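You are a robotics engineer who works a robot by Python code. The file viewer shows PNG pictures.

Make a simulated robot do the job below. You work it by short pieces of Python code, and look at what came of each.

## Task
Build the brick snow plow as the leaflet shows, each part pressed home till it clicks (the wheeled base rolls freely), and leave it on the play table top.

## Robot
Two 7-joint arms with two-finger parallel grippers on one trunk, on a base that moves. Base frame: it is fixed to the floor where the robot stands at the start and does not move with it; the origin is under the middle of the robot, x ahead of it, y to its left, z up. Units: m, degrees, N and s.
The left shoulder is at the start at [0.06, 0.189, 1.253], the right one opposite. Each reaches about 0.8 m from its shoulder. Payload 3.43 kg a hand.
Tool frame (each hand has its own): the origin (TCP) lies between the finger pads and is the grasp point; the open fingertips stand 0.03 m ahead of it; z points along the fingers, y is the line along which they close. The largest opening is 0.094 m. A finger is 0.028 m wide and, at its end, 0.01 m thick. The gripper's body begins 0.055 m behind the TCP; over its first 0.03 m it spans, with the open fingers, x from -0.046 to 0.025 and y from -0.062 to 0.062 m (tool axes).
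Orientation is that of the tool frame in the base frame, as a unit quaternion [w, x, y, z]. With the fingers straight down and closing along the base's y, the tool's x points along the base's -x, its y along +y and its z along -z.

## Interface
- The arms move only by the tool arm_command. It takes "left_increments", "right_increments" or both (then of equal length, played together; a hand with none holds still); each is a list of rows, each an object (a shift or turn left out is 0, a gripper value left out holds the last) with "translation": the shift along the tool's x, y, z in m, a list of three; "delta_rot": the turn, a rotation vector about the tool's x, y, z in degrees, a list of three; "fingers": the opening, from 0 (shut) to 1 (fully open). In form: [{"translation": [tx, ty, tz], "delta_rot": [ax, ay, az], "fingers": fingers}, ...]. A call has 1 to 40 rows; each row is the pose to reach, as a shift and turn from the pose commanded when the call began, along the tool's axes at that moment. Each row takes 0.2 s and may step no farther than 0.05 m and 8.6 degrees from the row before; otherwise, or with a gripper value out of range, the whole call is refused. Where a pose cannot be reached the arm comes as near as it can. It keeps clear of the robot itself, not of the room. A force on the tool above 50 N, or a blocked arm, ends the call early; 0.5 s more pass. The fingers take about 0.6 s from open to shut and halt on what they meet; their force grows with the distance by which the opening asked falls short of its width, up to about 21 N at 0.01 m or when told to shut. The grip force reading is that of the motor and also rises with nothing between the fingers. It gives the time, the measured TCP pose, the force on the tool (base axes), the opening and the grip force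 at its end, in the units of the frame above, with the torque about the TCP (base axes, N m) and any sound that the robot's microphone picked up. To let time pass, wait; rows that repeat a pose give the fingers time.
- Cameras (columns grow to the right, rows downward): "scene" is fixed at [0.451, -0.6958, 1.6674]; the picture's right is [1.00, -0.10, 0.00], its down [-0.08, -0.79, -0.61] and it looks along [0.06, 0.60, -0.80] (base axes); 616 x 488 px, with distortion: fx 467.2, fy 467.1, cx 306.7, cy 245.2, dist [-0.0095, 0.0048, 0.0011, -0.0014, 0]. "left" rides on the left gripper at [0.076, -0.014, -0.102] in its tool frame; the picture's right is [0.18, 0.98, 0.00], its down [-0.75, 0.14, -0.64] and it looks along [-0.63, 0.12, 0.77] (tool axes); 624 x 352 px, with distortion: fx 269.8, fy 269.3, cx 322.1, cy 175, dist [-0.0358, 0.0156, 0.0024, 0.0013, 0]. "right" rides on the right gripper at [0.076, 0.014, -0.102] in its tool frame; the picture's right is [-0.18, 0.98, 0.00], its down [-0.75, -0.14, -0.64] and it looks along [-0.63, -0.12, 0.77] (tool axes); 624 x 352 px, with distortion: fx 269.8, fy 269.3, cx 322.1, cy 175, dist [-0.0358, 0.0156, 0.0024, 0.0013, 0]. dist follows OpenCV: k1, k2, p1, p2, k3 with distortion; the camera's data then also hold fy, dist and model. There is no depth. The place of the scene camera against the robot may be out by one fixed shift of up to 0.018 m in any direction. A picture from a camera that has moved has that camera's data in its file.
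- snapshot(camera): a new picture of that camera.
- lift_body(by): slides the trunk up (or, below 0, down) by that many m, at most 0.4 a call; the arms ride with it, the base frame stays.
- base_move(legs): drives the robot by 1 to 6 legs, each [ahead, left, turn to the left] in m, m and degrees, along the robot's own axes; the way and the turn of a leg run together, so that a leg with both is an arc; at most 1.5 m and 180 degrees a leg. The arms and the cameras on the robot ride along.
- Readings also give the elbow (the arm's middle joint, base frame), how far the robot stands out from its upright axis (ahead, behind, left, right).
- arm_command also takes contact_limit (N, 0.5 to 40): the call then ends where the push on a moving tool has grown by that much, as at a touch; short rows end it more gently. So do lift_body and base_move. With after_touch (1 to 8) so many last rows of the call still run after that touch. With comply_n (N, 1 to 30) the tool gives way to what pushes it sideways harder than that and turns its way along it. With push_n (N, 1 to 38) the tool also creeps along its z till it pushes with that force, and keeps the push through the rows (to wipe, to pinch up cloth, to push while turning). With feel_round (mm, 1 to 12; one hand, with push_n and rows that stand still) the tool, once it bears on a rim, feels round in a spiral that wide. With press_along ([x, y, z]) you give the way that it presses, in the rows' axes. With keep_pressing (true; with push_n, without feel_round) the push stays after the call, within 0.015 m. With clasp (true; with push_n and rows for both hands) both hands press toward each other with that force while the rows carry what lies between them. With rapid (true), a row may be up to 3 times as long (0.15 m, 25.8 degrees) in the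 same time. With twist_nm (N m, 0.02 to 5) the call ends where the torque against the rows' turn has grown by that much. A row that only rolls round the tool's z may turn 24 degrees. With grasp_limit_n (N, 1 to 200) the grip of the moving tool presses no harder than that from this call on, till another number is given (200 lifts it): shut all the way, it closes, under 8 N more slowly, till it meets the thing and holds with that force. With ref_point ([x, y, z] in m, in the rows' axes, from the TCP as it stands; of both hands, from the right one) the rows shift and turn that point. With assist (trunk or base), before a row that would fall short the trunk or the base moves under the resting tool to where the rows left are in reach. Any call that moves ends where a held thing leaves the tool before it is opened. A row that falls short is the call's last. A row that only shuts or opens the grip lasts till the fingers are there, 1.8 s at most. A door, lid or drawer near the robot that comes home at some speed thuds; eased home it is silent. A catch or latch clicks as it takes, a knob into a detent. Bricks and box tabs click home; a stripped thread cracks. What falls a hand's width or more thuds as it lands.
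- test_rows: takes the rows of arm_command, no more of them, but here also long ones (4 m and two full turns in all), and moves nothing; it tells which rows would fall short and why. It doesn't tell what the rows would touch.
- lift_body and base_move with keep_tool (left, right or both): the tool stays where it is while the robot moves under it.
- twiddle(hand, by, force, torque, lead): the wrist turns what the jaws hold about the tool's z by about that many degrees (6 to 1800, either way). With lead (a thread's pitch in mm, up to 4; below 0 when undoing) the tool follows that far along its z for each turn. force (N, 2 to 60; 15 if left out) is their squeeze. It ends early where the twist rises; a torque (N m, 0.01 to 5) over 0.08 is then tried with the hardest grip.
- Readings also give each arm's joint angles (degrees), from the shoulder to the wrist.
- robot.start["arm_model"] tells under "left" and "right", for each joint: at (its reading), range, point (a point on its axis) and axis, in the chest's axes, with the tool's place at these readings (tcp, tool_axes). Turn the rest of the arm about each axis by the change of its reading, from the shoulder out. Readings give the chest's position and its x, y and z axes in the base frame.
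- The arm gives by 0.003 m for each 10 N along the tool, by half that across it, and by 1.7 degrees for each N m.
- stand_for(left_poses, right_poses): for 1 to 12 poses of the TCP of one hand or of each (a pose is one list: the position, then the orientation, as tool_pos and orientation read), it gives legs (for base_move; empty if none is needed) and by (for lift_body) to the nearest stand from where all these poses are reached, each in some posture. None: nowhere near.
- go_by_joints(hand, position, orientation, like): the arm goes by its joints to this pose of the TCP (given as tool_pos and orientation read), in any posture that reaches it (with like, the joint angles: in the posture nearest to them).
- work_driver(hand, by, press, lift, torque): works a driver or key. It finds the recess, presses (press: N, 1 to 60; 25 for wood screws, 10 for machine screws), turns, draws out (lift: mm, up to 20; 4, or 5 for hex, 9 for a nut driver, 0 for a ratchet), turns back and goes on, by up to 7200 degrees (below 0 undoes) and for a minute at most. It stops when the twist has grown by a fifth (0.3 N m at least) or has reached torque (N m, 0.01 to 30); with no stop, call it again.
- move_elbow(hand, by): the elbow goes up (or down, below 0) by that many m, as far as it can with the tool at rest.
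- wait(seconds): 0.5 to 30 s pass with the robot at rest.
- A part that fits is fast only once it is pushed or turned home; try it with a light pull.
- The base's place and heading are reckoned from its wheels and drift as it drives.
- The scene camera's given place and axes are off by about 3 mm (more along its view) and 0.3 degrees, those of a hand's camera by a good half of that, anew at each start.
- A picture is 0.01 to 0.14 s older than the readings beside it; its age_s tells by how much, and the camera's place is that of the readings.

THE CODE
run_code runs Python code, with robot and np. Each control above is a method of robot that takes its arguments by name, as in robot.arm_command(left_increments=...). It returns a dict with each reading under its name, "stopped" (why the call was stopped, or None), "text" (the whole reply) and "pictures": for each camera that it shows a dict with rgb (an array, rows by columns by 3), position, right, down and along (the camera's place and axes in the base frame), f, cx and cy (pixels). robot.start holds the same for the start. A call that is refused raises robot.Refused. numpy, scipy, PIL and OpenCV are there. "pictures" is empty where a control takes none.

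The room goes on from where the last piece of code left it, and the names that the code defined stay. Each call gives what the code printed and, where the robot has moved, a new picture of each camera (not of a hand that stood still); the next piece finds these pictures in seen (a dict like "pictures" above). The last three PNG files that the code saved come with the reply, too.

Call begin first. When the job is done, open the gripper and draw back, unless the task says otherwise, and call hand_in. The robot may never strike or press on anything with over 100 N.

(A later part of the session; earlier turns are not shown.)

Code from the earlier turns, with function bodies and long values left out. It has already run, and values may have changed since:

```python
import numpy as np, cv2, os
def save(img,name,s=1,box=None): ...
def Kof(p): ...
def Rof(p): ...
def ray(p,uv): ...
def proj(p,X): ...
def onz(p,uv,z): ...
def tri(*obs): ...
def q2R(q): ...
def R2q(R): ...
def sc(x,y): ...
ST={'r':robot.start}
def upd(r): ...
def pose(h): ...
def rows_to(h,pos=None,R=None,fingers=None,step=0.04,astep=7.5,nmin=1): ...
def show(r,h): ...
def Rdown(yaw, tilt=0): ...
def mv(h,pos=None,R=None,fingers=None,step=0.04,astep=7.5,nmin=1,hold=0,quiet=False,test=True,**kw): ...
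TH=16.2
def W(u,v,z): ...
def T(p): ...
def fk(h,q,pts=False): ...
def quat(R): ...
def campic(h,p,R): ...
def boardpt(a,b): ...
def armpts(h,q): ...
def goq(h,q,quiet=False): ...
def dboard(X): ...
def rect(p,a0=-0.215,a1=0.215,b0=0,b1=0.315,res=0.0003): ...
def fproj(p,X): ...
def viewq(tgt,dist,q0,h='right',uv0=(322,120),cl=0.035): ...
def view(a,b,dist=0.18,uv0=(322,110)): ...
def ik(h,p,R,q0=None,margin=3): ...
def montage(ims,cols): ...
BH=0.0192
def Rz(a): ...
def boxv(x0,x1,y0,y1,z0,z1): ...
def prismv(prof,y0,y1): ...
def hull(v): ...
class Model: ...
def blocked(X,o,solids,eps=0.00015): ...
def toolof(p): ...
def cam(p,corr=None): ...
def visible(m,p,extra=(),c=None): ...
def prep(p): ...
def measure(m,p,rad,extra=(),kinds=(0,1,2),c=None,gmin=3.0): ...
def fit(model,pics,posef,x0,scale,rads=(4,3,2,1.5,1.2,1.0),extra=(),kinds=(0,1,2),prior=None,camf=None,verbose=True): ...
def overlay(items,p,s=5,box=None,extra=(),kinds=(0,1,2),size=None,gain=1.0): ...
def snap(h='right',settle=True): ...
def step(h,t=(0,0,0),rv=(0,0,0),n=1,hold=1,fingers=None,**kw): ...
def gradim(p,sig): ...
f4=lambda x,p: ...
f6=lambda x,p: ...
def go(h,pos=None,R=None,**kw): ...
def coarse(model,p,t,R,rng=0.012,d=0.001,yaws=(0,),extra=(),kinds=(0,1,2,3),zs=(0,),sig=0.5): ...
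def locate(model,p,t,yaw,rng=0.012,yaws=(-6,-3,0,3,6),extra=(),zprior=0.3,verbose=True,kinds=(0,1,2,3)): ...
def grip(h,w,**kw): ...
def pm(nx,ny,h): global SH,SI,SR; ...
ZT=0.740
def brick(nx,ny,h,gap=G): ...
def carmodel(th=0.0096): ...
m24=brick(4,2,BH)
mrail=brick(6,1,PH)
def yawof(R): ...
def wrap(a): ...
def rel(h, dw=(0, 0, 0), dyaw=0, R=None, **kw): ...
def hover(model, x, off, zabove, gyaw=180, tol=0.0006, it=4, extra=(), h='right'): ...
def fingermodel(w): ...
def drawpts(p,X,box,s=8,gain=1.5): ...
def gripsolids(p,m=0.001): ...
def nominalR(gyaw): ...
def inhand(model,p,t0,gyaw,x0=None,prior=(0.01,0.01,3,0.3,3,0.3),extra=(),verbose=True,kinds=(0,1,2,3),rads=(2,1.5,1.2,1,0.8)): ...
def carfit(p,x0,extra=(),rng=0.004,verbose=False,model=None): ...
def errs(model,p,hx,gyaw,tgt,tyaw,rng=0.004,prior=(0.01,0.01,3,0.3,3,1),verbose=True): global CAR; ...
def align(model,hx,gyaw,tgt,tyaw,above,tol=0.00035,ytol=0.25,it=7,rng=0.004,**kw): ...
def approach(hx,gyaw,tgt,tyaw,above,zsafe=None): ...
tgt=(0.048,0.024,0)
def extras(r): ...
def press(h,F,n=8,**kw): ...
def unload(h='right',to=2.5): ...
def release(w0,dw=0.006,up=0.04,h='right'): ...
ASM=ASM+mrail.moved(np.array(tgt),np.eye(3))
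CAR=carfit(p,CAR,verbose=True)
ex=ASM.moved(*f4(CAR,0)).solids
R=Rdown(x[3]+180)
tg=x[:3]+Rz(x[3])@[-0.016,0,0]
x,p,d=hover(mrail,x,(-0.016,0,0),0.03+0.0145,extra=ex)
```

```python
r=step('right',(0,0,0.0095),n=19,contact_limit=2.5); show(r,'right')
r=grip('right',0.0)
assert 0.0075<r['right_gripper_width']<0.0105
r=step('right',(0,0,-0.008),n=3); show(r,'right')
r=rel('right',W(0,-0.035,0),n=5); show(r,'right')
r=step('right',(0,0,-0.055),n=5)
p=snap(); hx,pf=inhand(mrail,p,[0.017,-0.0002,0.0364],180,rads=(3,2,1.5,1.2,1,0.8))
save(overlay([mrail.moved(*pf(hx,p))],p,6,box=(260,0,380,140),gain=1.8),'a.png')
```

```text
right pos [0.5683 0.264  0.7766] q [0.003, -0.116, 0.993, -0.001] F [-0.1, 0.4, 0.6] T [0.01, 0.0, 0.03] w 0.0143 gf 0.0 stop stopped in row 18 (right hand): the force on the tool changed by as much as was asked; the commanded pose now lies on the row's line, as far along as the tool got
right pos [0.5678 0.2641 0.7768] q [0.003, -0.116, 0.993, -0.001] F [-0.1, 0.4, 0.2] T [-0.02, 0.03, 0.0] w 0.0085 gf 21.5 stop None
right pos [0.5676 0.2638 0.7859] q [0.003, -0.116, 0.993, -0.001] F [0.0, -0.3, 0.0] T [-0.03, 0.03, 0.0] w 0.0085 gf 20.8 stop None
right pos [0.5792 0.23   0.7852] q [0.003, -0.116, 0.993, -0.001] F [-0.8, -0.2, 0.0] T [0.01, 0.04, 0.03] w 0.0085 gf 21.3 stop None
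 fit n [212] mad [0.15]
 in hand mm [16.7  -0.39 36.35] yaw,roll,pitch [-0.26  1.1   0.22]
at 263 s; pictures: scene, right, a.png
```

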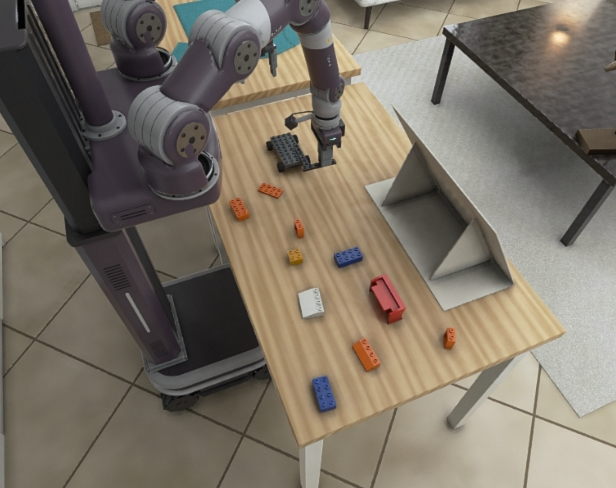

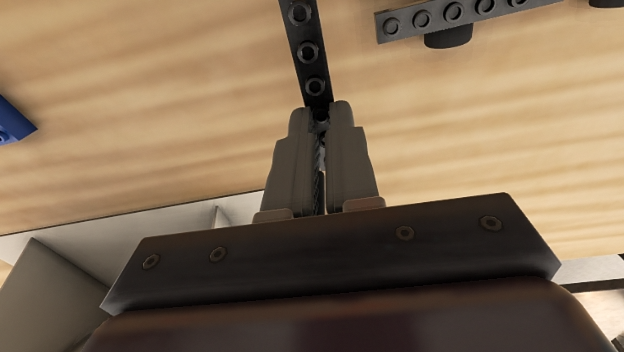

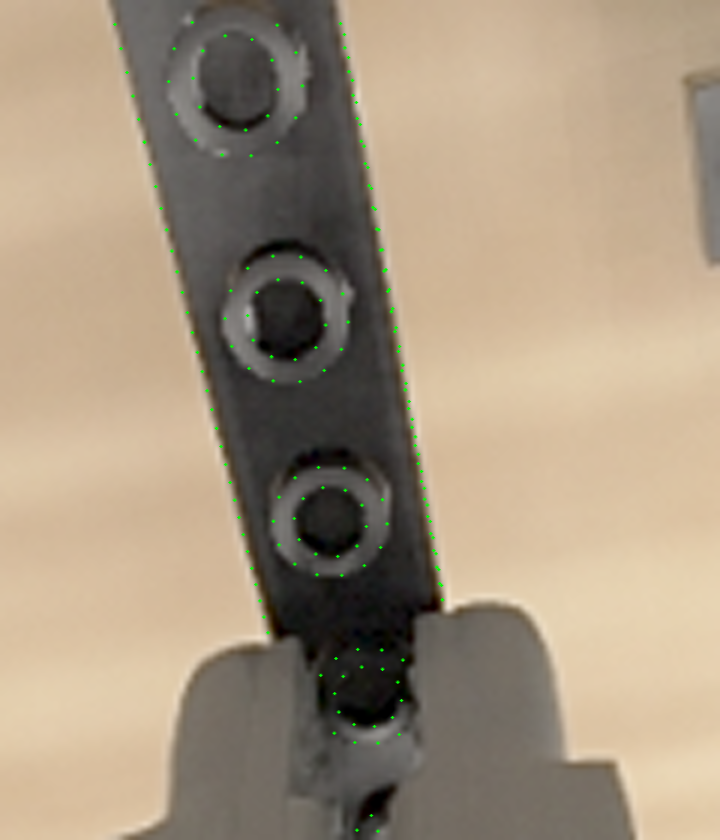

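```python
def align(model,hx,gyaw,tgt,tyaw,above,tol=0.0005,ytol=0.35,it=7,rng=0.004,**kw):
    for i in range(it):
        p=snap(); e,ey,hx,held,ht=errs(model,p,hx,gyaw,tgt,tyaw,rng if i==0 else 0.003,**kw)
        tp,tR=toolof(p); tilt=np.degrees(np.linalg.norm(tR[:2,2]))
        if np.abs(e[:2]).max()<tol and abs(ey)<ytol and abs(e[2]-above)<0.0012 and tilt<0.6: break
        if i==it-1: print('not converged'); break
        ee=e-[0,0,above]; ee=ee*np.where(np.abs(ee)<0.0012,0.7,1); ee[np.abs(ee)<0.00015]=0
        d=-Rz(CAR[3])@ee
        if abs(d[2])<0.0005: d[2]=0
        rv=np.array([0,0,-ey*(0.7 if abs(ey)<0.7 else 1) if abs(ey)>ytol*0.7 else 0.])
        if tilt>0.4: rv+=np.degrees(np.cross(tR[:,2],[0,0,-1.]))*0.7
        d=d-np.cross(np.radians(rv),ht-tp)
        n=max(1,int(np.ceil(np.linalg.norm(d)/0.005)))
        r=step('right',tR.T@d,tR.T@rv,n=n)
        if r['stopped']: print(r['stopped']); break
    return e,ey,hx,held,p
def touch(model,hx,gyaw,tgt,tyaw,d=0.007,F=3,**kw):
    r=step('right',(0,0,d),n=int(d/0.0005),contact_limit=F); show(r,'right'); print(extras(r))
    p=snap(); e,ey,hx,held,ht=errs(model,p,hx,gyaw,tgt,tyaw,rng=0.003,**kw); print(ST['r']['right_contact_force'])
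    return e,ey,hx,held,p
tgt=(0.048,-0.024,0)
approach(hx,180,tgt,0,0.018,zsafe=0.845)
e,ey,hx,held,p=align(mrail,hx,180,tgt,0,0.0062,rng=0.006)
e,ey,hx,held,p=touch(mrail,hx,180,tgt,0)
save(overlay([ASM.moved(*f4(CAR,0)),held],p,4,box=(150,0,420,230),gain=1.6),'a.png')
```

```text
part-target (car x,y,z) mm [-1.13 -1.95 17.68] yaw -0.06 lean [-0.05 -1.33] | hand [16.65 -0.55 36.51] [0.06 1.23 0.03] | car [562.1 194.2 772. ] -90.19
 part-target (car x,y,z) mm [-0.46  0.59  5.75] yaw -0.12 lean [ 0.12 -1.37] | hand [16.64 -0.6  36.5 ] [ 0.15  1.25 -0.02] | car [560.9 194.6 772.5] -90.04
 part-target (car x,y,z) mm [-0.69 -0.    5.85] yaw -0.05 lean [-0.08 -1.47] | hand [16.67 -0.54 36.49] [0.03 1.3  0.06] | car [561.9 194.1 772.9] -90.12
 part-target (car x,y,z) mm [-0.64 -0.09  6.09] yaw -0.09 lean [-0.12 -1.51] | hand [16.66 -0.53 36.48] [0.05 1.33 0.1 ] | car [562.1 194.1 772.7] -90.11
 part-target (car x,y,z) mm [-0.17  0.55  5.93] yaw -0.20 lean [-0.16 -1.59] | hand [16.67 -0.59 36.45] [0.15 1.36 0.08] | car [561.5 193.5 773. ] -89.95
 part-target (car x,y,z) mm [-0.39 -0.05  6.22] yaw -0.13 lean [-0.25 -1.63] | hand [16.69 -0.54 36.45] [0.06 1.4  0.16] | car [561.6 193.6 772.8] -89.93
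right pos [0.4711 0.304  0.8112] q [-0.001, 0.799, -0.601, 0.001] F [-0.2, 0.0, -0.3] T [0.0, 0.03, 0.02] w 0.0085 gf 21.3 stop stopped in row 7 (right hand): the force on the tool changed by as much as was asked; the commanded pose now lies on the row's line, as far along as the tool got
{}
 part-target (car x,y,z) mm [ 0.77 -0.22  4.01] yaw -0.19 lean [-0.09 -1.59] | hand [16.69 -0.6  36.44] [0.19 1.44 0.14] | car [561.3 193.8 771.3] -90.08
[-0.5, 0.5, 0.6]
at 276 s; pictures: scene, right, a.png
```

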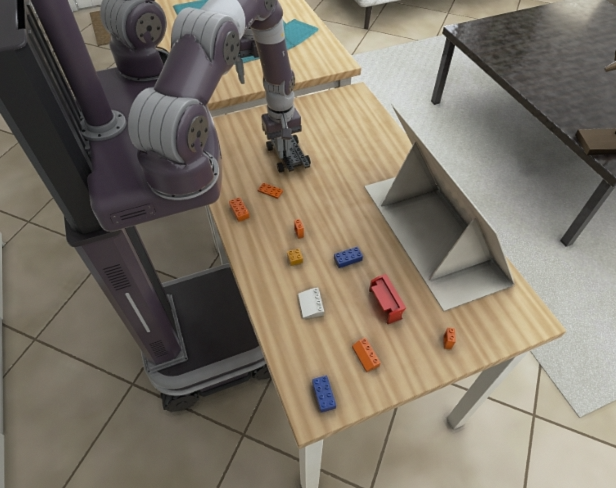

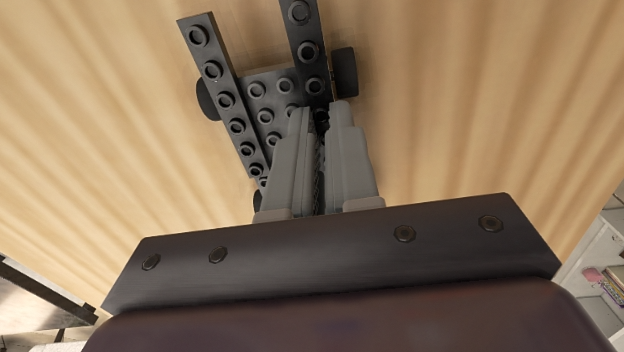

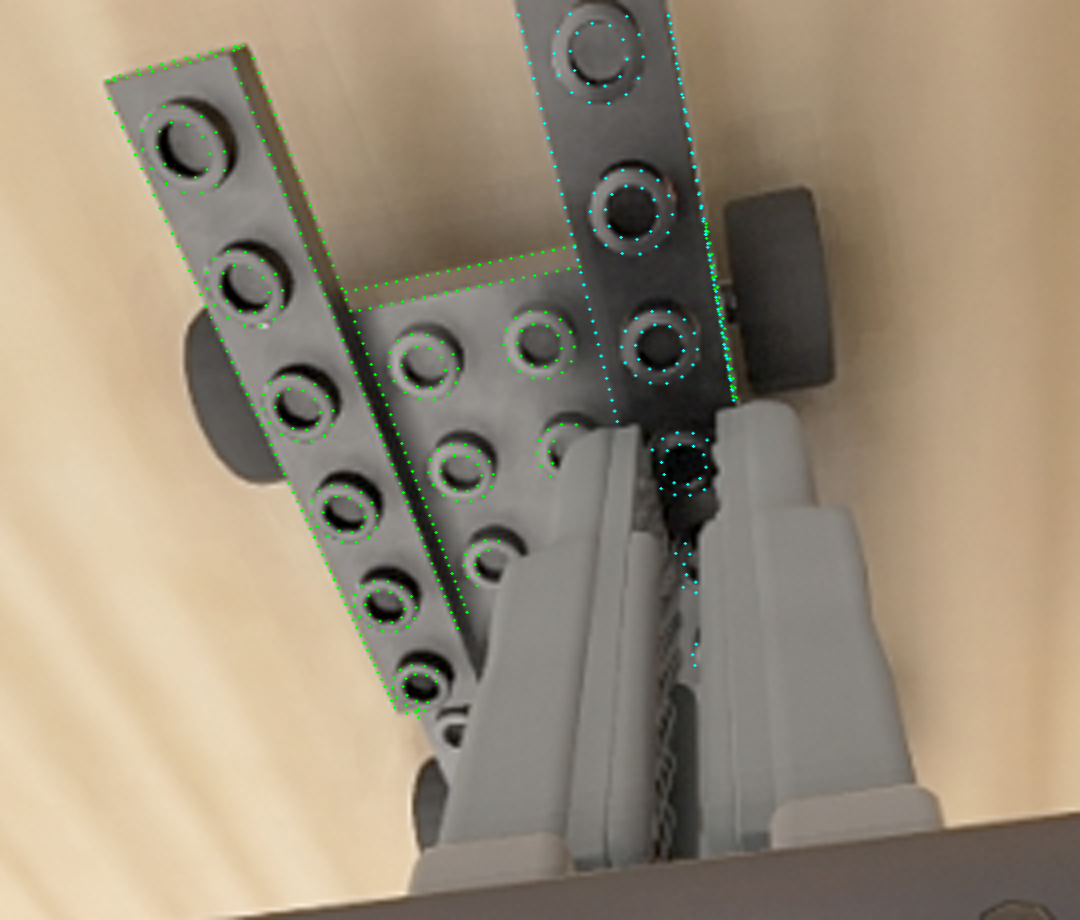

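```python
r=press('right',4,n=5)
p=snap(); e,ey,hx,held,ht=errs(mrail,p,hx,180,tgt,0,rng=0.003); print(ST['r']['right_contact_force'])
```

```text
right pos [0.4709 0.3042 0.811 ] q [-0.003, 0.799, -0.602, -0.001] F [-1.1, 0.0, 5.7] T [0.15, 0.06, 0.0] w 0.0085 gf 21.1 stop None
{}
 part-target (car x,y,z) mm [ 0.83 -0.43  4.03] yaw -0.21 lean [ 0.11 -1.66] | hand [16.69 -0.59 36.44] [0.19 1.48 0.08] | car [561.5 194.1 772.4] -90.06
[-1.9, 0.1, 5.0]
at 278 s; pictures: scene
```

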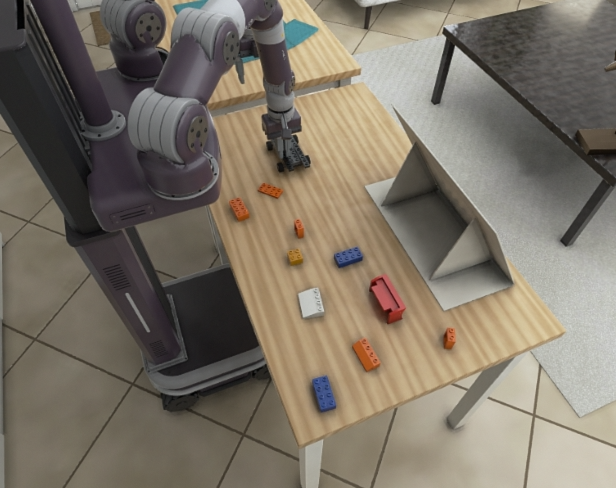

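```python
def retry(model,hx,gyaw,tgt,tyaw,e,ey,ht_off=None,gain=0.9,**kw):
    unload(to=0.5)
    tp,tR=pose('right')
    step('right',(0,0,-0.003),n=2)
    d=-Rz(CAR[3])@np.array([e[0],e[1],0])*gain; rv=np.array([0,0,-ey*0.7 if abs(ey)>0.25 else 0])
    d=d-np.cross(np.radians(rv),tR@hx[:3])
    step('right',tR.T@d,tR.T@rv,n=1)
    return touch(model,hx,gyaw,tgt,tyaw,d=0.007,**kw)
def seat(model,hx,gyaw,tgt,tyaw,e,ey,tries=5,zin=0.0034,**kw):
    held=p=None
    for i in range(tries):
        if e[2]<zin: break
        e,ey,hx,held,p=retry(model,hx,gyaw,tgt,tyaw,e,ey,**kw)
    return e,ey,hx
e,ey,hx=seat(mrail,hx,180,tgt,0,e,ey,tries=3)
```

```text
right pos [0.471  0.3062 0.8133] q [-0.001, 0.799, -0.601, 0.001] F [0.2, 0.1, 0.3] T [0.03, -0.01, 0.0] w 0.0085 gf 20.8 stop stopped in row 10 (right hand): the force on the tool changed by as much as was asked; the commanded pose now lies on the row's line, as far along as the tool got
{}
 part-target (car x,y,z) mm [1.03 0.71 3.62] yaw -0.30 lean [-0.13 -1.74] | hand [16.68 -0.59 36.45] [0.23 1.5  0.  ] | car [561.9 194.2 773.6] -90.11
[-0.2, 0.6, -0.6]
right pos [0.4692 0.307  0.8122] q [-0.001, 0.799, -0.601, 0.001] F [0.4, -0.1, 1.5] T [0.06, 0.02, 0.03] w 0.0085 gf 20.7 stop stopped in row 8 (right hand): the force on the tool changed by as much as was asked; the commanded pose now lies on the row's line, as far along as the tool got
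{}
 part-target (car x,y,z) mm [-0.25 -1.26  3.53] yaw -0.22 lean [ 0.17 -1.83] | hand [16.66 -0.6  36.47] [ 0.24  1.54 -0.04] | car [562.  195.2 771. ] -90.21
[-0.1, 0.2, 1.3]
right pos [0.4705 0.3074 0.813 ] q [0.0, 0.799, -0.601, 0.001] F [-0.3, 0.5, 1.0] T [-0.04, -0.01, 0.05] w 0.0085 gf 21.1 stop stopped in row 10 (right hand): the force on the tool changed by as much as was asked; the commanded pose now lies on the row's line, as far along as the tool got
{}
 part-target (car x,y,z) mm [-0.32  0.34  2.65] yaw -0.35 lean [-0.   -1.69] | hand [16.67 -0.53 36.47] [ 0.11  1.56 -0.02] | car [561.1 195.  772.1] -89.85
[-0.4, -0.6, 2.0]
at 295 s; pictures: scene
```

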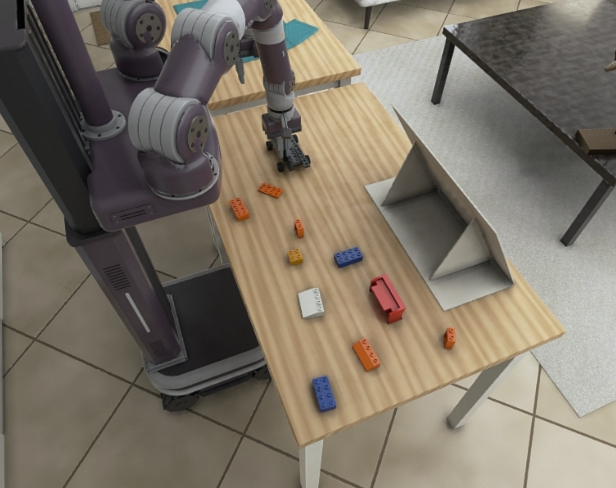

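```python
r=press('right',15)
p=snap(); e,ey,hx,held,ht=errs(mrail,p,hx,180,tgt,0,rng=0.003)
if r.get('heard') and e[2]<0.0006:
    release(0.009,0.005,0.04); grip('right',0.094)
    ASM=ASM+mrail.moved(np.array(tgt),np.eye(3))
    p=snap(); CAR=carfit(p,CAR,verbose=True)
    save(overlay([ASM.moved(*f4(CAR,0))],p,4,box=(150,0,420,230),gain=1.6),'a.png')
```

```text
right pos [0.4706 0.3085 0.8085] q [-0.002, 0.799, -0.601, 0.001] F [-2.8, -1.1, 15.9] T [-0.09, 0.05, 0.01] w 0.0085 gf 21.7 stop None
{'heard': 'click'}
 part-target (car x,y,z) mm [-0.23  0.33 -0.58] yaw -0.34 lean [ 0.2  -1.78] | hand [16.66 -0.49 36.48] [0.13 1.57 0.02] | car [561.1 195.4 772.3] -89.89
F 4.5
right pos [0.4708 0.3078 0.809 ] q [-0.002, 0.798, -0.602, 0.001] F [1.7, 0.1, 2.3] T [0.02, -0.05, 0.0] w 0.0093 gf 3.3 stop None
right pos [0.4703 0.3068 0.8086] q [-0.002, 0.8, -0.6, 0.002] F [-0.9, -0.4, 0.6] T [0.02, 0.01, 0.02] w 0.0148 gf 1.5 stop None
right pos [0.4706 0.3081 0.848 ] q [-0.002, 0.8, -0.6, 0.002] F [0.0, 0.3, 1.0] T [0.0, -0.02, -0.01] w 0.0142 gf 0.1 stop None
right pos [0.4708 0.3084 0.8481] q [0.0, 0.801, -0.599, 0.001] F [0.0, -0.4, -0.1] T [0.0, -0.01, -0.02] w 0.0938 gf 0.1 stop None
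 fit n [1753] mad [0.17]
 score 0.64 uvz [562.  194.3 772.5] yaw -90.04
at 307 s; pictures: scene, right, a.png
```

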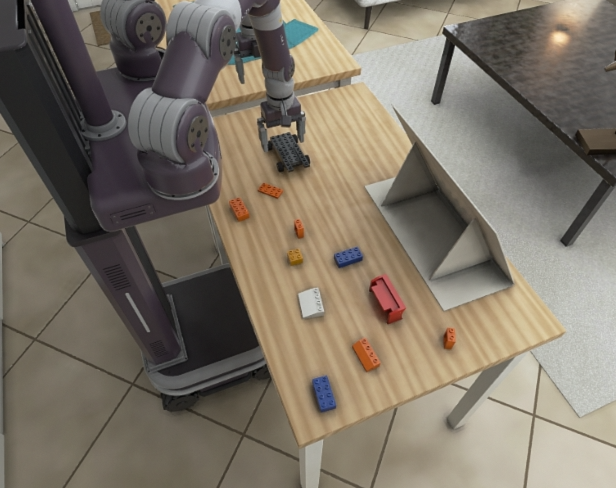

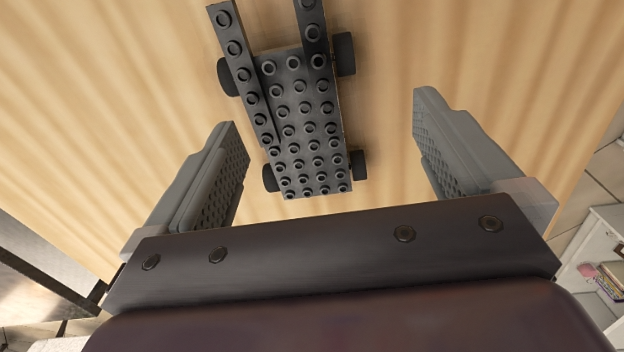

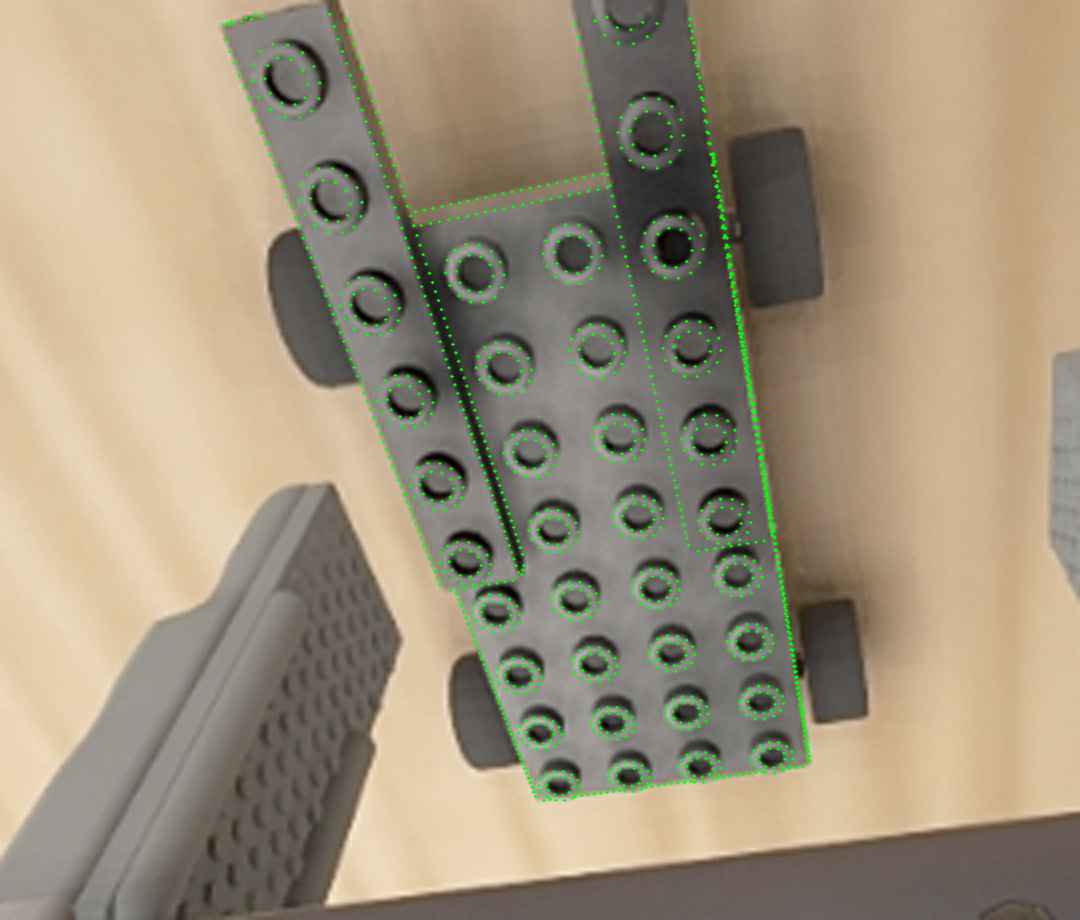

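```python
def setw(w,h='right'):
    r=grip(h,w); return r
go('right',W(0.55,-0.05,0.87),Rdown(TH+90))
go('right',W(0.570,-0.208,0.83),Rdown(TH+90))
setw(0.061)
p=snap(); x=locate(m24,p,W(0.570,-0.208,ZT),TH,rng=0.02)
R=Rdown(x[3]+90); go('right',[x[0],x[1],ZT+BH+0.03+0.012],R,step=0.01)
x,p,d=hover(m24,x,(0,0,0),0.03+BH+0.008,gyaw=90)
save(overlay([m24.moved(*f4(x,0))],p,5,box=(220,40,440,200),gain=1.5),'a.png')
```

```text
right pos [ 0.606  -0.0412  0.8308] q [0.0, 0.801, -0.599, 0.001] F [-0.5, 0.3, -0.9] T [0.02, -0.02, 0.04] w 0.0609 gf 0.1 stop None
 fit n [426] mad [0.13]
 score 0.72 uvz [ 569.5 -207.8  739.5] yaw 0.08
 hover err uvz [ 1.28  0.33 -3.39] yaw 0.58 tilt [0.06 0.08] partz 0.7396
 hover err uvz [-0.27  0.17  0.11] yaw -0.21 tilt [ 0.03 -0.06] partz 0.7396
at 315 s; pictures: scene, right, a.png
```

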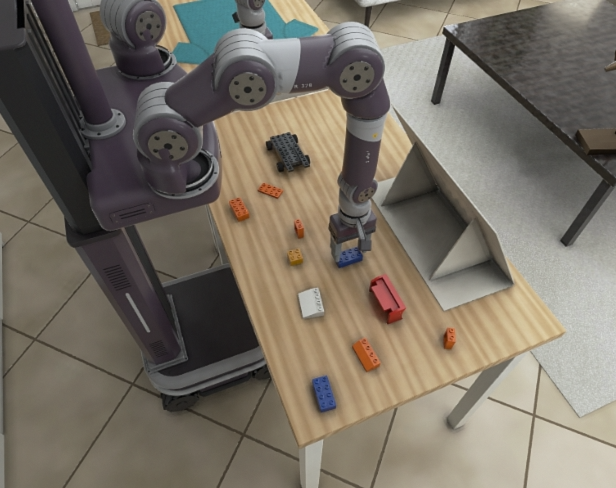

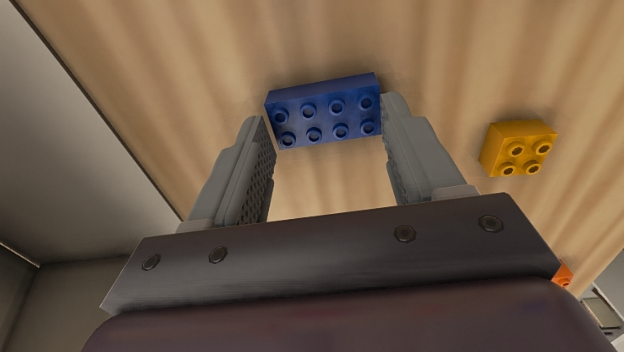

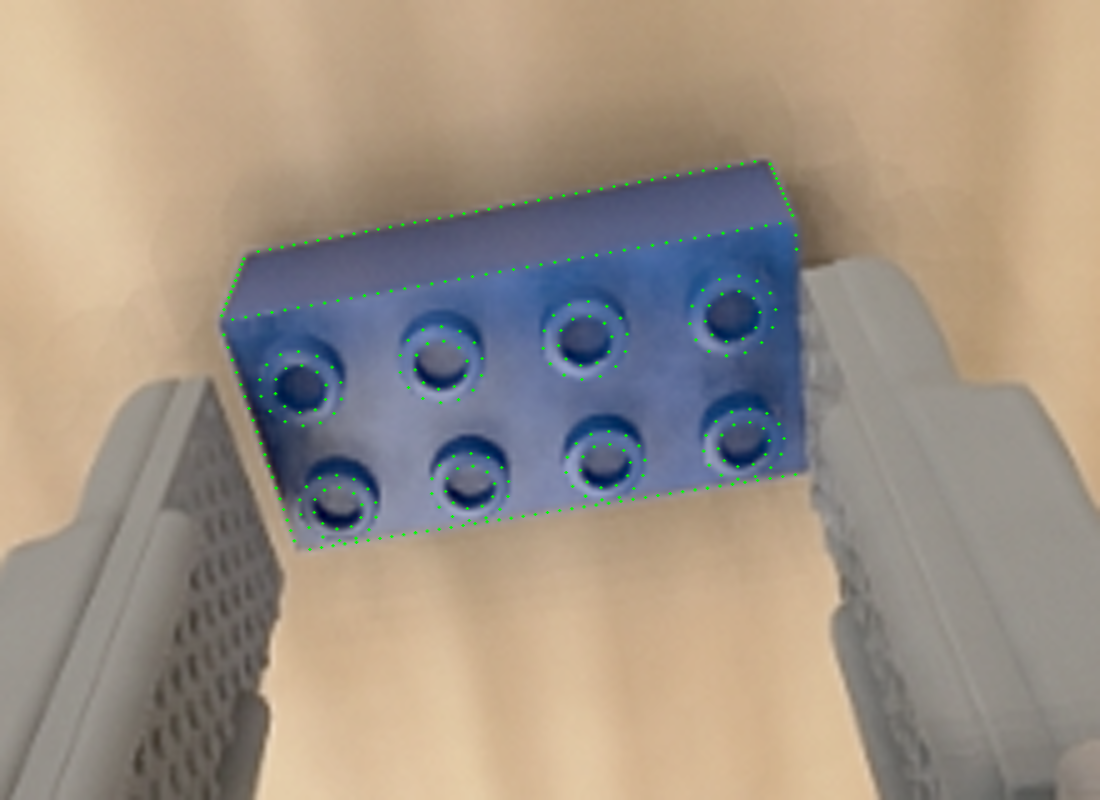

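```python
def studpick(model,x,gyaw,h_part,wexp,t0=(0,0),lift=0.06):
    r=step('right',(0,0,0.0105),n=21,contact_limit=2.5); show(r,'right')
    p=snap(); x=locate(model,p,x[:3],x[3],rng=0.003,verbose=False); tp,tR=toolof(p); t=tR.T@(x[:3]-tp); print('part in tool',(t*1000).round(2),'expect z',(0.03+h_part)*1000)
    assert abs(t[2]-0.03-h_part)<0.0015
    r=grip('right',wexp-0.013)
    assert abs(r['right_gripper_width']-wexp)<0.002
    step('right',(0,0,-0.008),n=3,hold=0); step('right',(0,0,-(lift-0.008)),n=4)
    p=snap(); hx,pf=inhand(model,p,[t[0],-0.0003,0.03+h_part],gyaw,rads=(2.4,2,1.5,1.2,1,0.8),prior=(0.01,0.01,3,0.1,1,0.3))
    return hx,pf,p
hx,pf,p=studpick(m24,x,90,BH,0.0566)
save(overlay([m24.moved(*pf(hx,p))],p,5,box=(220,40,440,200),gain=1.5),'a.png')
```

```text
right pos [ 0.6049 -0.0414  0.7903] q [0.0, 0.801, -0.599, -0.001] F [0.0, 0.7, -0.4] T [0.01, -0.02, 0.01] w 0.0609 gf 0.2 stop stopped in row 21 (right hand): the force on the tool changed by as much as was asked; the commanded pose now lies on the row's line, as far along as the tool got
part in tool [-1.29  0.36 49.23] expect z 49.199999999999996
right pos [ 0.6061 -0.0407  0.7894] q [0.0, 0.801, -0.599, -0.001] F [-0.3, 0.1, 1.6] T [0.02, -0.03, 0.05] w 0.0565 gf 21.2 stop None
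 fit n [371] mad [0.14]
 in hand mm [-1.26 -0.12 49.19] yaw,roll,pitch [ 0.27 -0.09  0.07]
at 324 s; pictures: scene, right, a.png
```

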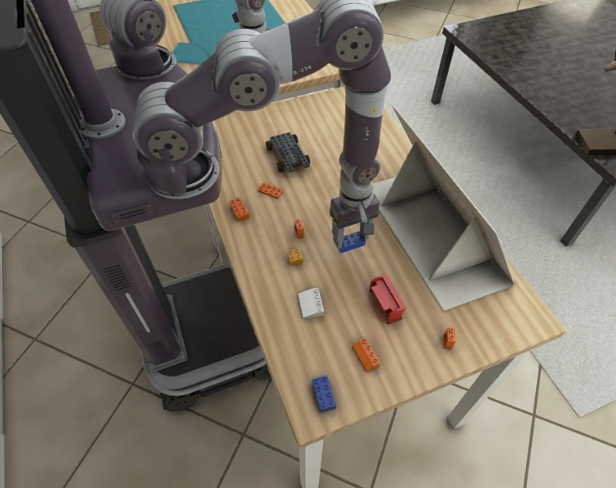

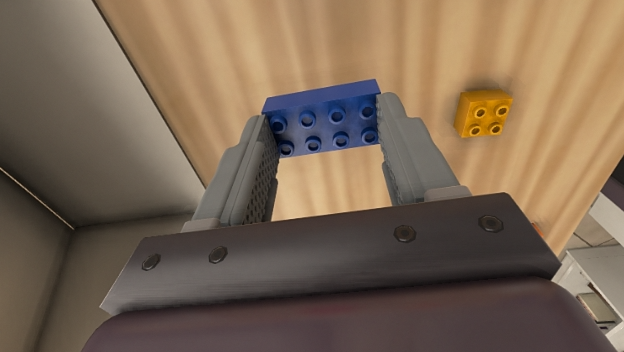

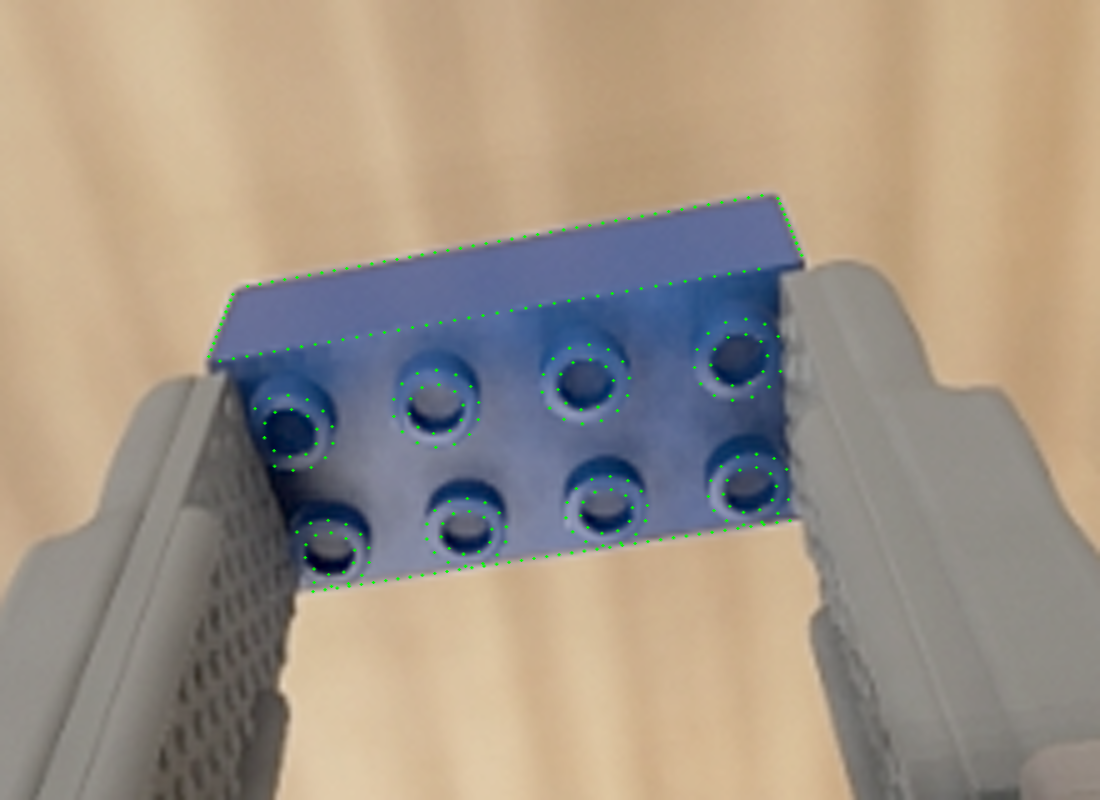

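```python
tgt=(-0.032,0.016,0); GY=90; M=m24
go('right',W(0.57,-0.1,0.87),Rdown(TH+60),step=0.03)
approach(hx,GY,tgt,0,0.02,zsafe=0.87)
e,ey,hx,held,p=align(M,hx,GY,(tgt[0]-0.0002,tgt[1],0),0,0.0085,rng=0.006)
save(overlay([ASM.moved(*f4(CAR,0)),held],p,4,box=(120,0,440,200),gain=1.6),'a.png')
```

```text
part-target (car x,y,z) mm [ 1.56  1.17 18.79] yaw -0.57 lean [-0.07  0.28] | hand [-1.3  -0.11 49.15] [ 0.28 -0.12  0.21] | car [561.7 196.  772.8] -90.02
 part-target (car x,y,z) mm [-1.1   0.54  9.08] yaw -0.05 lean [-0.19  0.37] | hand [-1.31 -0.08 49.15] [ 0.23 -0.15  0.19] | car [560.9 197.2 771.8] -89.95
 part-target (car x,y,z) mm [-0.47 -0.23  8.82] yaw -0.09 lean [-0.31  0.42] | hand [-1.29 -0.09 49.12] [ 0.26 -0.15  0.2 ] | car [561.  195.7 772.8] -89.94
at 332 s; pictures: scene, right, a.png
```

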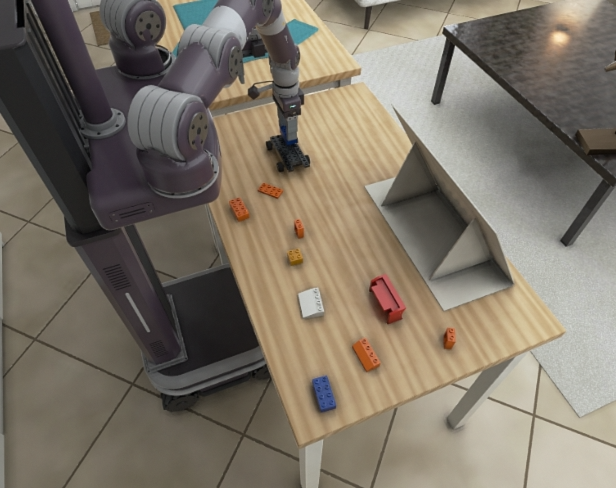

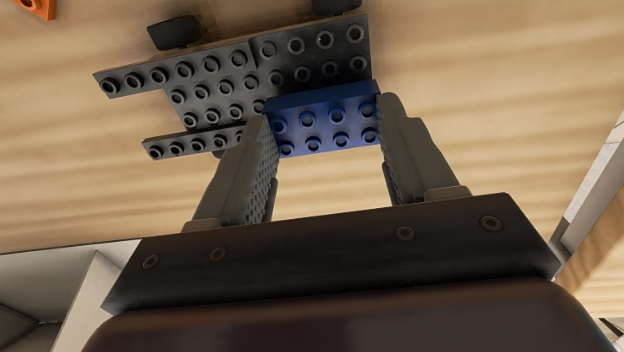

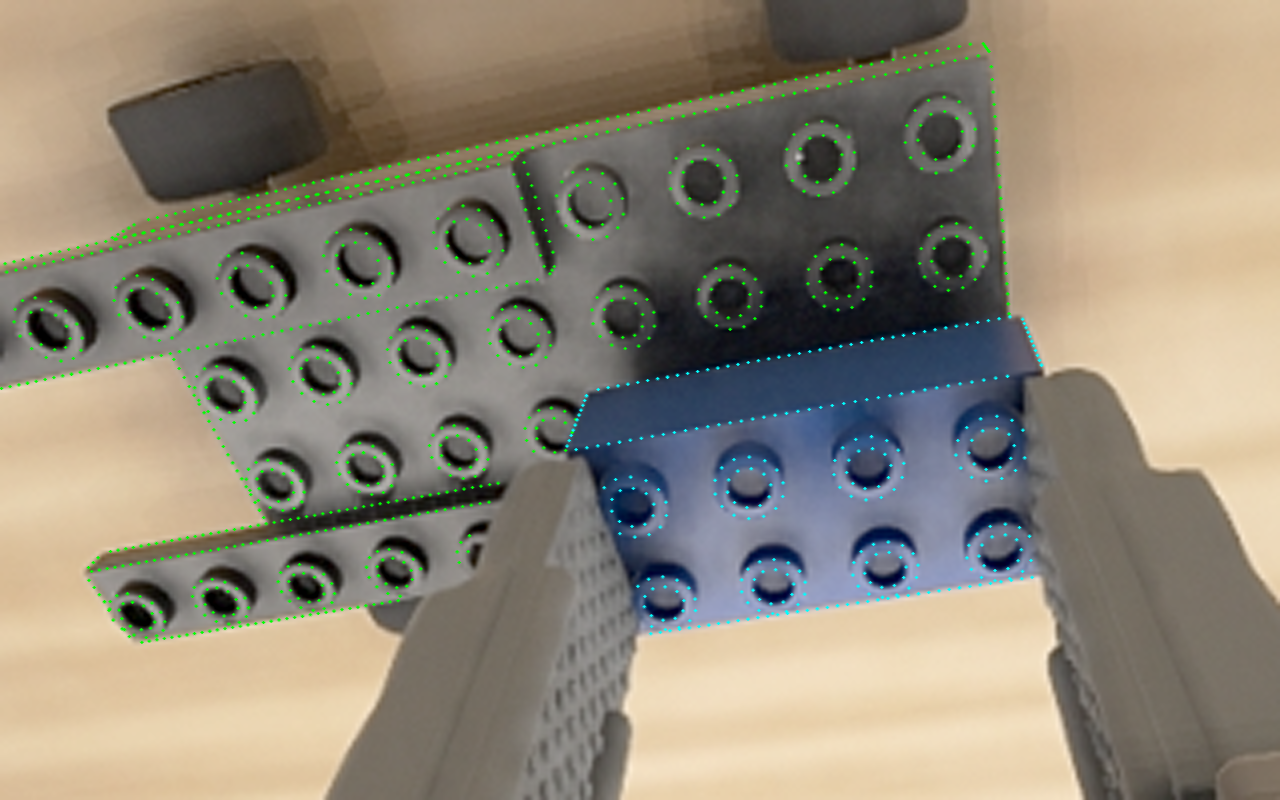

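```python
def retry(model,hx,gyaw,tgt,tyaw,e,ey,gain=0.75,**kw):
    unload(to=0.5)
    tp,tR=pose('right')
    step('right',(0,0,-0.0028),n=2)
    ee=np.array([e[0],e[1],0]); ee[np.abs(ee)<0.0002]=0
    d=-Rz(CAR[3])@ee*gain; rv=np.array([0,0,-ey*0.7 if abs(ey)>0.25 else 0])
    d=d-np.cross(np.radians(rv),tR@hx[:3])
    if np.linalg.norm(d)>0 or rv[2]: step('right',tR.T@d,tR.T@rv,n=1)
    return touch(model,hx,gyaw,tgt,tyaw,d=float(0.0028+e[2]),**kw)
def touch(model,hx,gyaw,tgt,tyaw,d=0.007,F=3,**kw):
    r=step('right',(0,0,d),n=min(38,int(d/0.0005)),contact_limit=F); print('  touch',(r['stopped'] or 'none')[:18],r['right_contact_force'],extras(r))
    p=snap(); e,ey,hx,held,ht=errs(model,p,hx,gyaw,tgt,tyaw,rng=0.003,**kw)
    return e,ey,hx,held,p
e,ey,hx,held,p=touch(M,hx,GY,tgt,0,d=0.009)
e,ey,hx=seat(M,hx,GY,tgt,0,e,ey,tries=5,zin=0.0032)
```

```text
touch stopped in row 14  [0.1, -0.1, -0.2] {}
 part-target (car x,y,z) mm [0.11 0.34 2.88] yaw -0.07 lean [-0.27  0.33] | hand [-1.33 -0.08 49.14] [ 0.21 -0.17  0.11] | car [561.2 195.6 772.6] -89.97
at 336 s; pictures: scene, right
```

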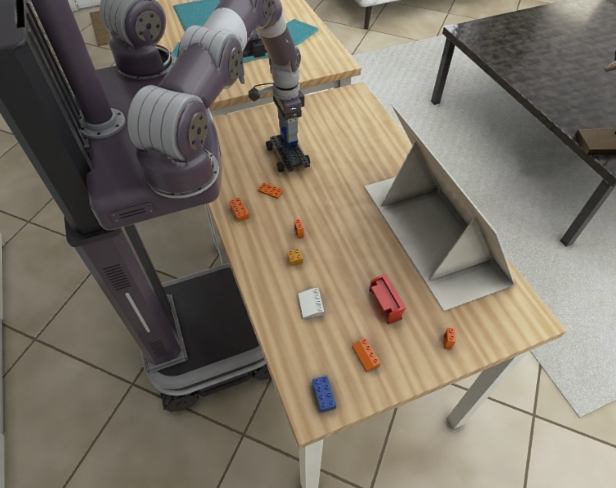

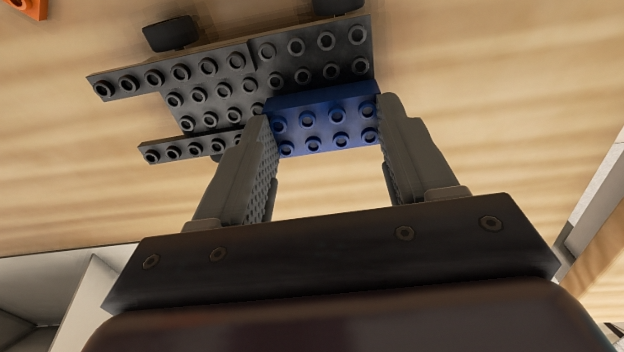

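```python
def presshome(model,hx,gyaw,tgt,tyaw,Fs=(15,22,30),**kw):
    for F in Fs:
        r=press('right',F)
        p=snap(); e,ey,hx,held,ht=errs(model,p,hx,gyaw,tgt,tyaw,rng=0.003,**kw)
        if r.get('heard') or r['stopped']: break
    return r,e,hx
r,e,hx=presshome(M,hx,GY,tgt,0)
```

```text
right pos [0.4911 0.3809 0.8247] q [-0.001, -0.143, 0.99, 0.0] F [-3.7, -1.7, 15.7] T [-0.06, 0.11, -0.04] w 0.0564 gf 21.0 stop None
{}
 part-target (car x,y,z) mm [0.07 0.3  2.36] yaw -0.04 lean [0.08 0.12] | hand [-1.32 -0.09 49.12] [ 0.22 -0.16  0.12] | car [561.8 197.7 773.3] -89.99
right pos [0.4892 0.3809 0.8219] q [0.0, -0.143, 0.99, 0.0] F [-3.8, -0.9, 21.1] T [-0.05, 0.11, -0.01] w 0.0564 gf 21.6 stop None
{'heard': 'click'}
 part-target (car x,y,z) mm [ 0.03  0.32 -0.33] yaw -0.03 lean [0.22 0.09] | hand [-1.31 -0.12 49.04] [ 0.2  -0.11  0.12] | car [561.5 199.5 772.2] -90.03
at 341 s; pictures: scene, right
```

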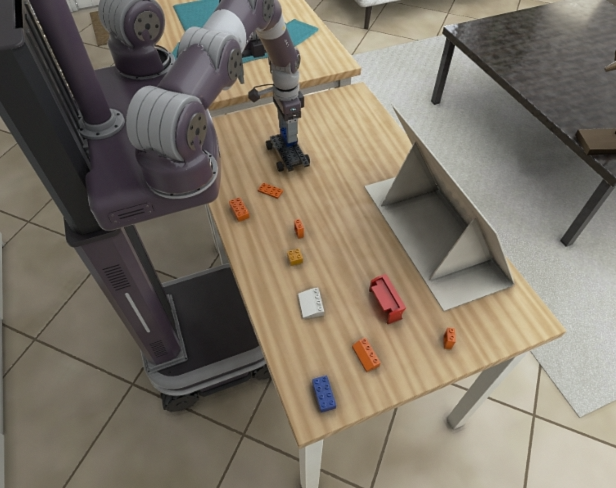

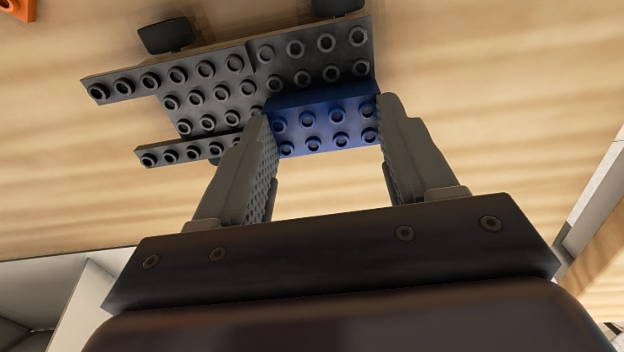

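```python
def finish(M,tgt,tyaw,w0,dw=0.005,up=0.05,box=(120,0,440,200)):
    global ASM,CAR
    release(w0,dw,up)
    ASM=ASM+M.moved(np.array(tgt),Rz(tyaw))
    p=snap(); CAR=carfit(p,CAR,verbose=True,rng=0.008)
    save(overlay([ASM.moved(*f4(CAR,0))],p,3,box=box,gain=1.5),'a.png')
finish(M,tgt,0,0.057)
go('right',W(0.52,-0.15,0.89),Rdown(TH))
go('right',W(0.42,-0.42,0.87),Rdown(TH))
go('right',W(0.385,-0.495,0.83),Rdown(TH))
setw(0.061)
p=snap(); x=locate(m24,p,W(0.385,-0.495,ZT),TH-90,rng=0.025,yaws=(-9,-6,-3,0,3,6,9))
save(overlay([m24.moved(*f4(x,0))],p,4,box=(220,0,440,200),gain=1.5),'b.png')
```

```text
F 4.2
right pos [0.4902 0.381  0.8215] q [-0.001, -0.143, 0.99, -0.001] F [0.3, 0.5, -0.2] T [0.05, -0.01, 0.01] w 0.0572 gf 3.7 stop None
right pos [0.4901 0.3805 0.8217] q [-0.001, -0.143, 0.99, -0.001] F [0.7, 0.3, 0.0] T [0.04, 0.01, 0.02] w 0.0624 gf 0.0 stop None
right pos [0.4918 0.3804 0.8687] q [-0.001, -0.143, 0.99, -0.001] F [-0.4, 0.3, -0.9] T [0.0, -0.01, -0.03] w 0.0624 gf 0.0 stop None
 fit n [1866] mad [0.16]
 score 0.65 uvz [562.5 195.3 772.2] yaw -89.69
right pos [ 0.5059 -0.368   0.8268] q [0.001, -0.139, 0.99, 0.001] F [-0.3, 0.2, 0.4] T [0.0, 0.01, 0.01] w 0.0616 gf 0.0 stop None
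 fit n [432] mad [0.13]
 score 0.68 uvz [ 385.  -495.8  741.1] yaw -96.09
at 359 s; pictures: scene, right, a.png, b.png
```

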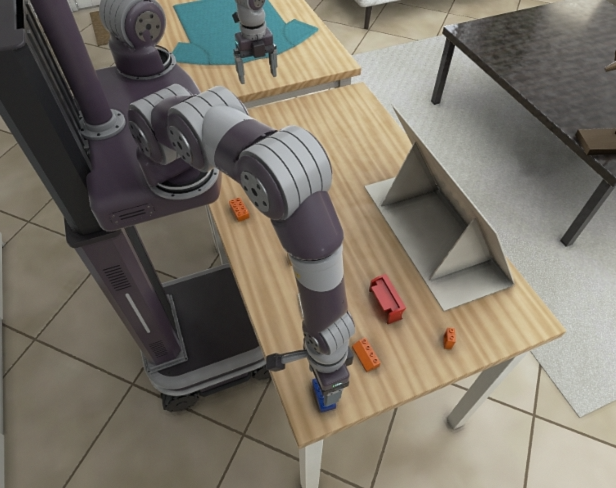

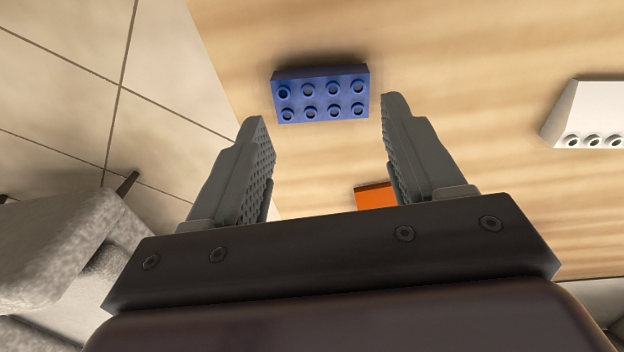

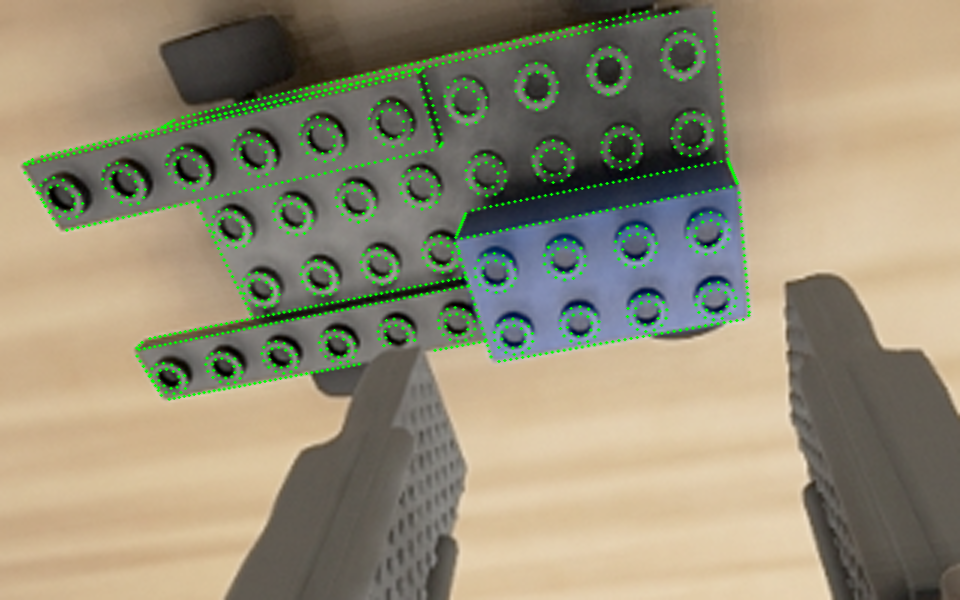

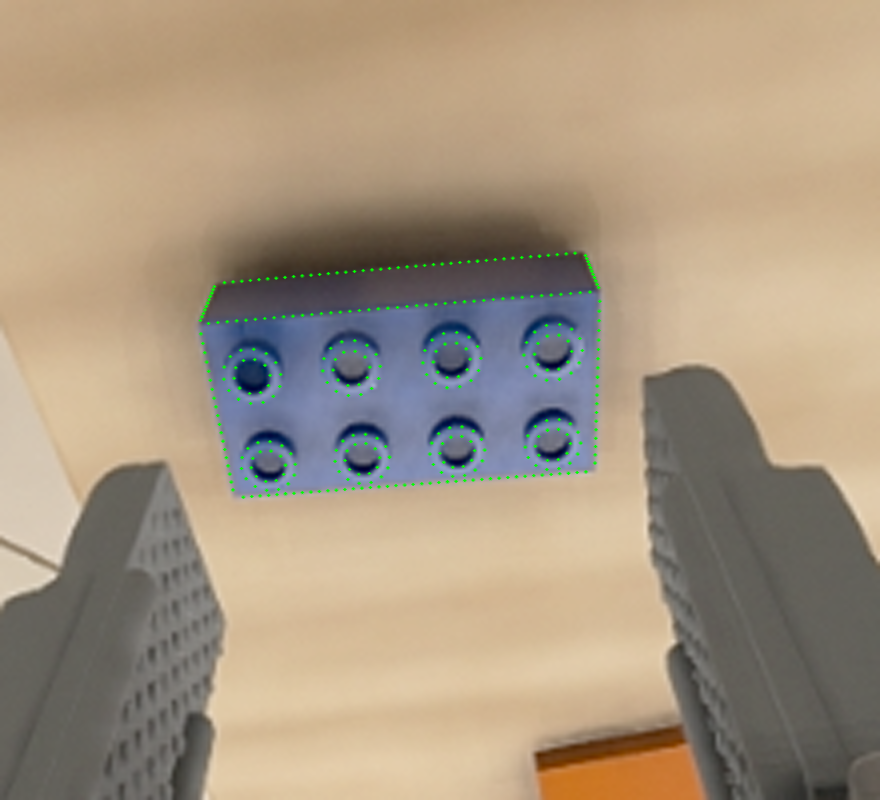

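```python
R=Rdown(x[3]+90); go('right',[x[0],x[1],ZT+BH+0.03+0.010],R,step=0.01)
x,p,d=hover(m24,x,(0,0,0),0.03+BH+0.008,gyaw=90)
hx,pf,p=studpick(m24,x,90,BH,0.0566,lift=0.08)
save(overlay([m24.moved(*pf(hx,p))],p,4,box=(220,40,440,200),gain=1.5),'a.png')
```

```text
hover err uvz [-1.88  0.23 -2.26] yaw -0.39 tilt [-0.36  0.07] partz 0.7399
 hover err uvz [-0.6   0.35 -0.78] yaw 0.19 tilt [0.16 0.03] partz 0.7399
 hover err uvz [ 0.03 -0.58  0.46] yaw 0.12 tilt [0.11 0.09] partz 0.7408
right pos [ 0.5061 -0.3684  0.7884] q [0.001, -0.086, 0.996, 0.0] F [0.6, 0.7, 0.6] T [-0.03, -0.02, -0.04] w 0.0616 gf 0.0 stop stopped in row 20 (right hand): the force on the tool changed by as much as was asked; the commanded pose now lies on the row's line, as far along as the tool got
part in tool [-0.51 -0.39 49.12] expect z 49.199999999999996
right pos [ 0.5078 -0.3691  0.7888] q [0.001, -0.086, 0.996, 0.0] F [-0.3, 0.1, 0.3] T [0.01, -0.01, -0.02] w 0.0568 gf 21.0 stop None
 fit n [378] mad [0.14]
 in hand mm [-0.47 -0.13 49.14] yaw,roll,pitch [ 0.25 -0.06 -0.25]
at 372 s; pictures: scene, right, a.png
```

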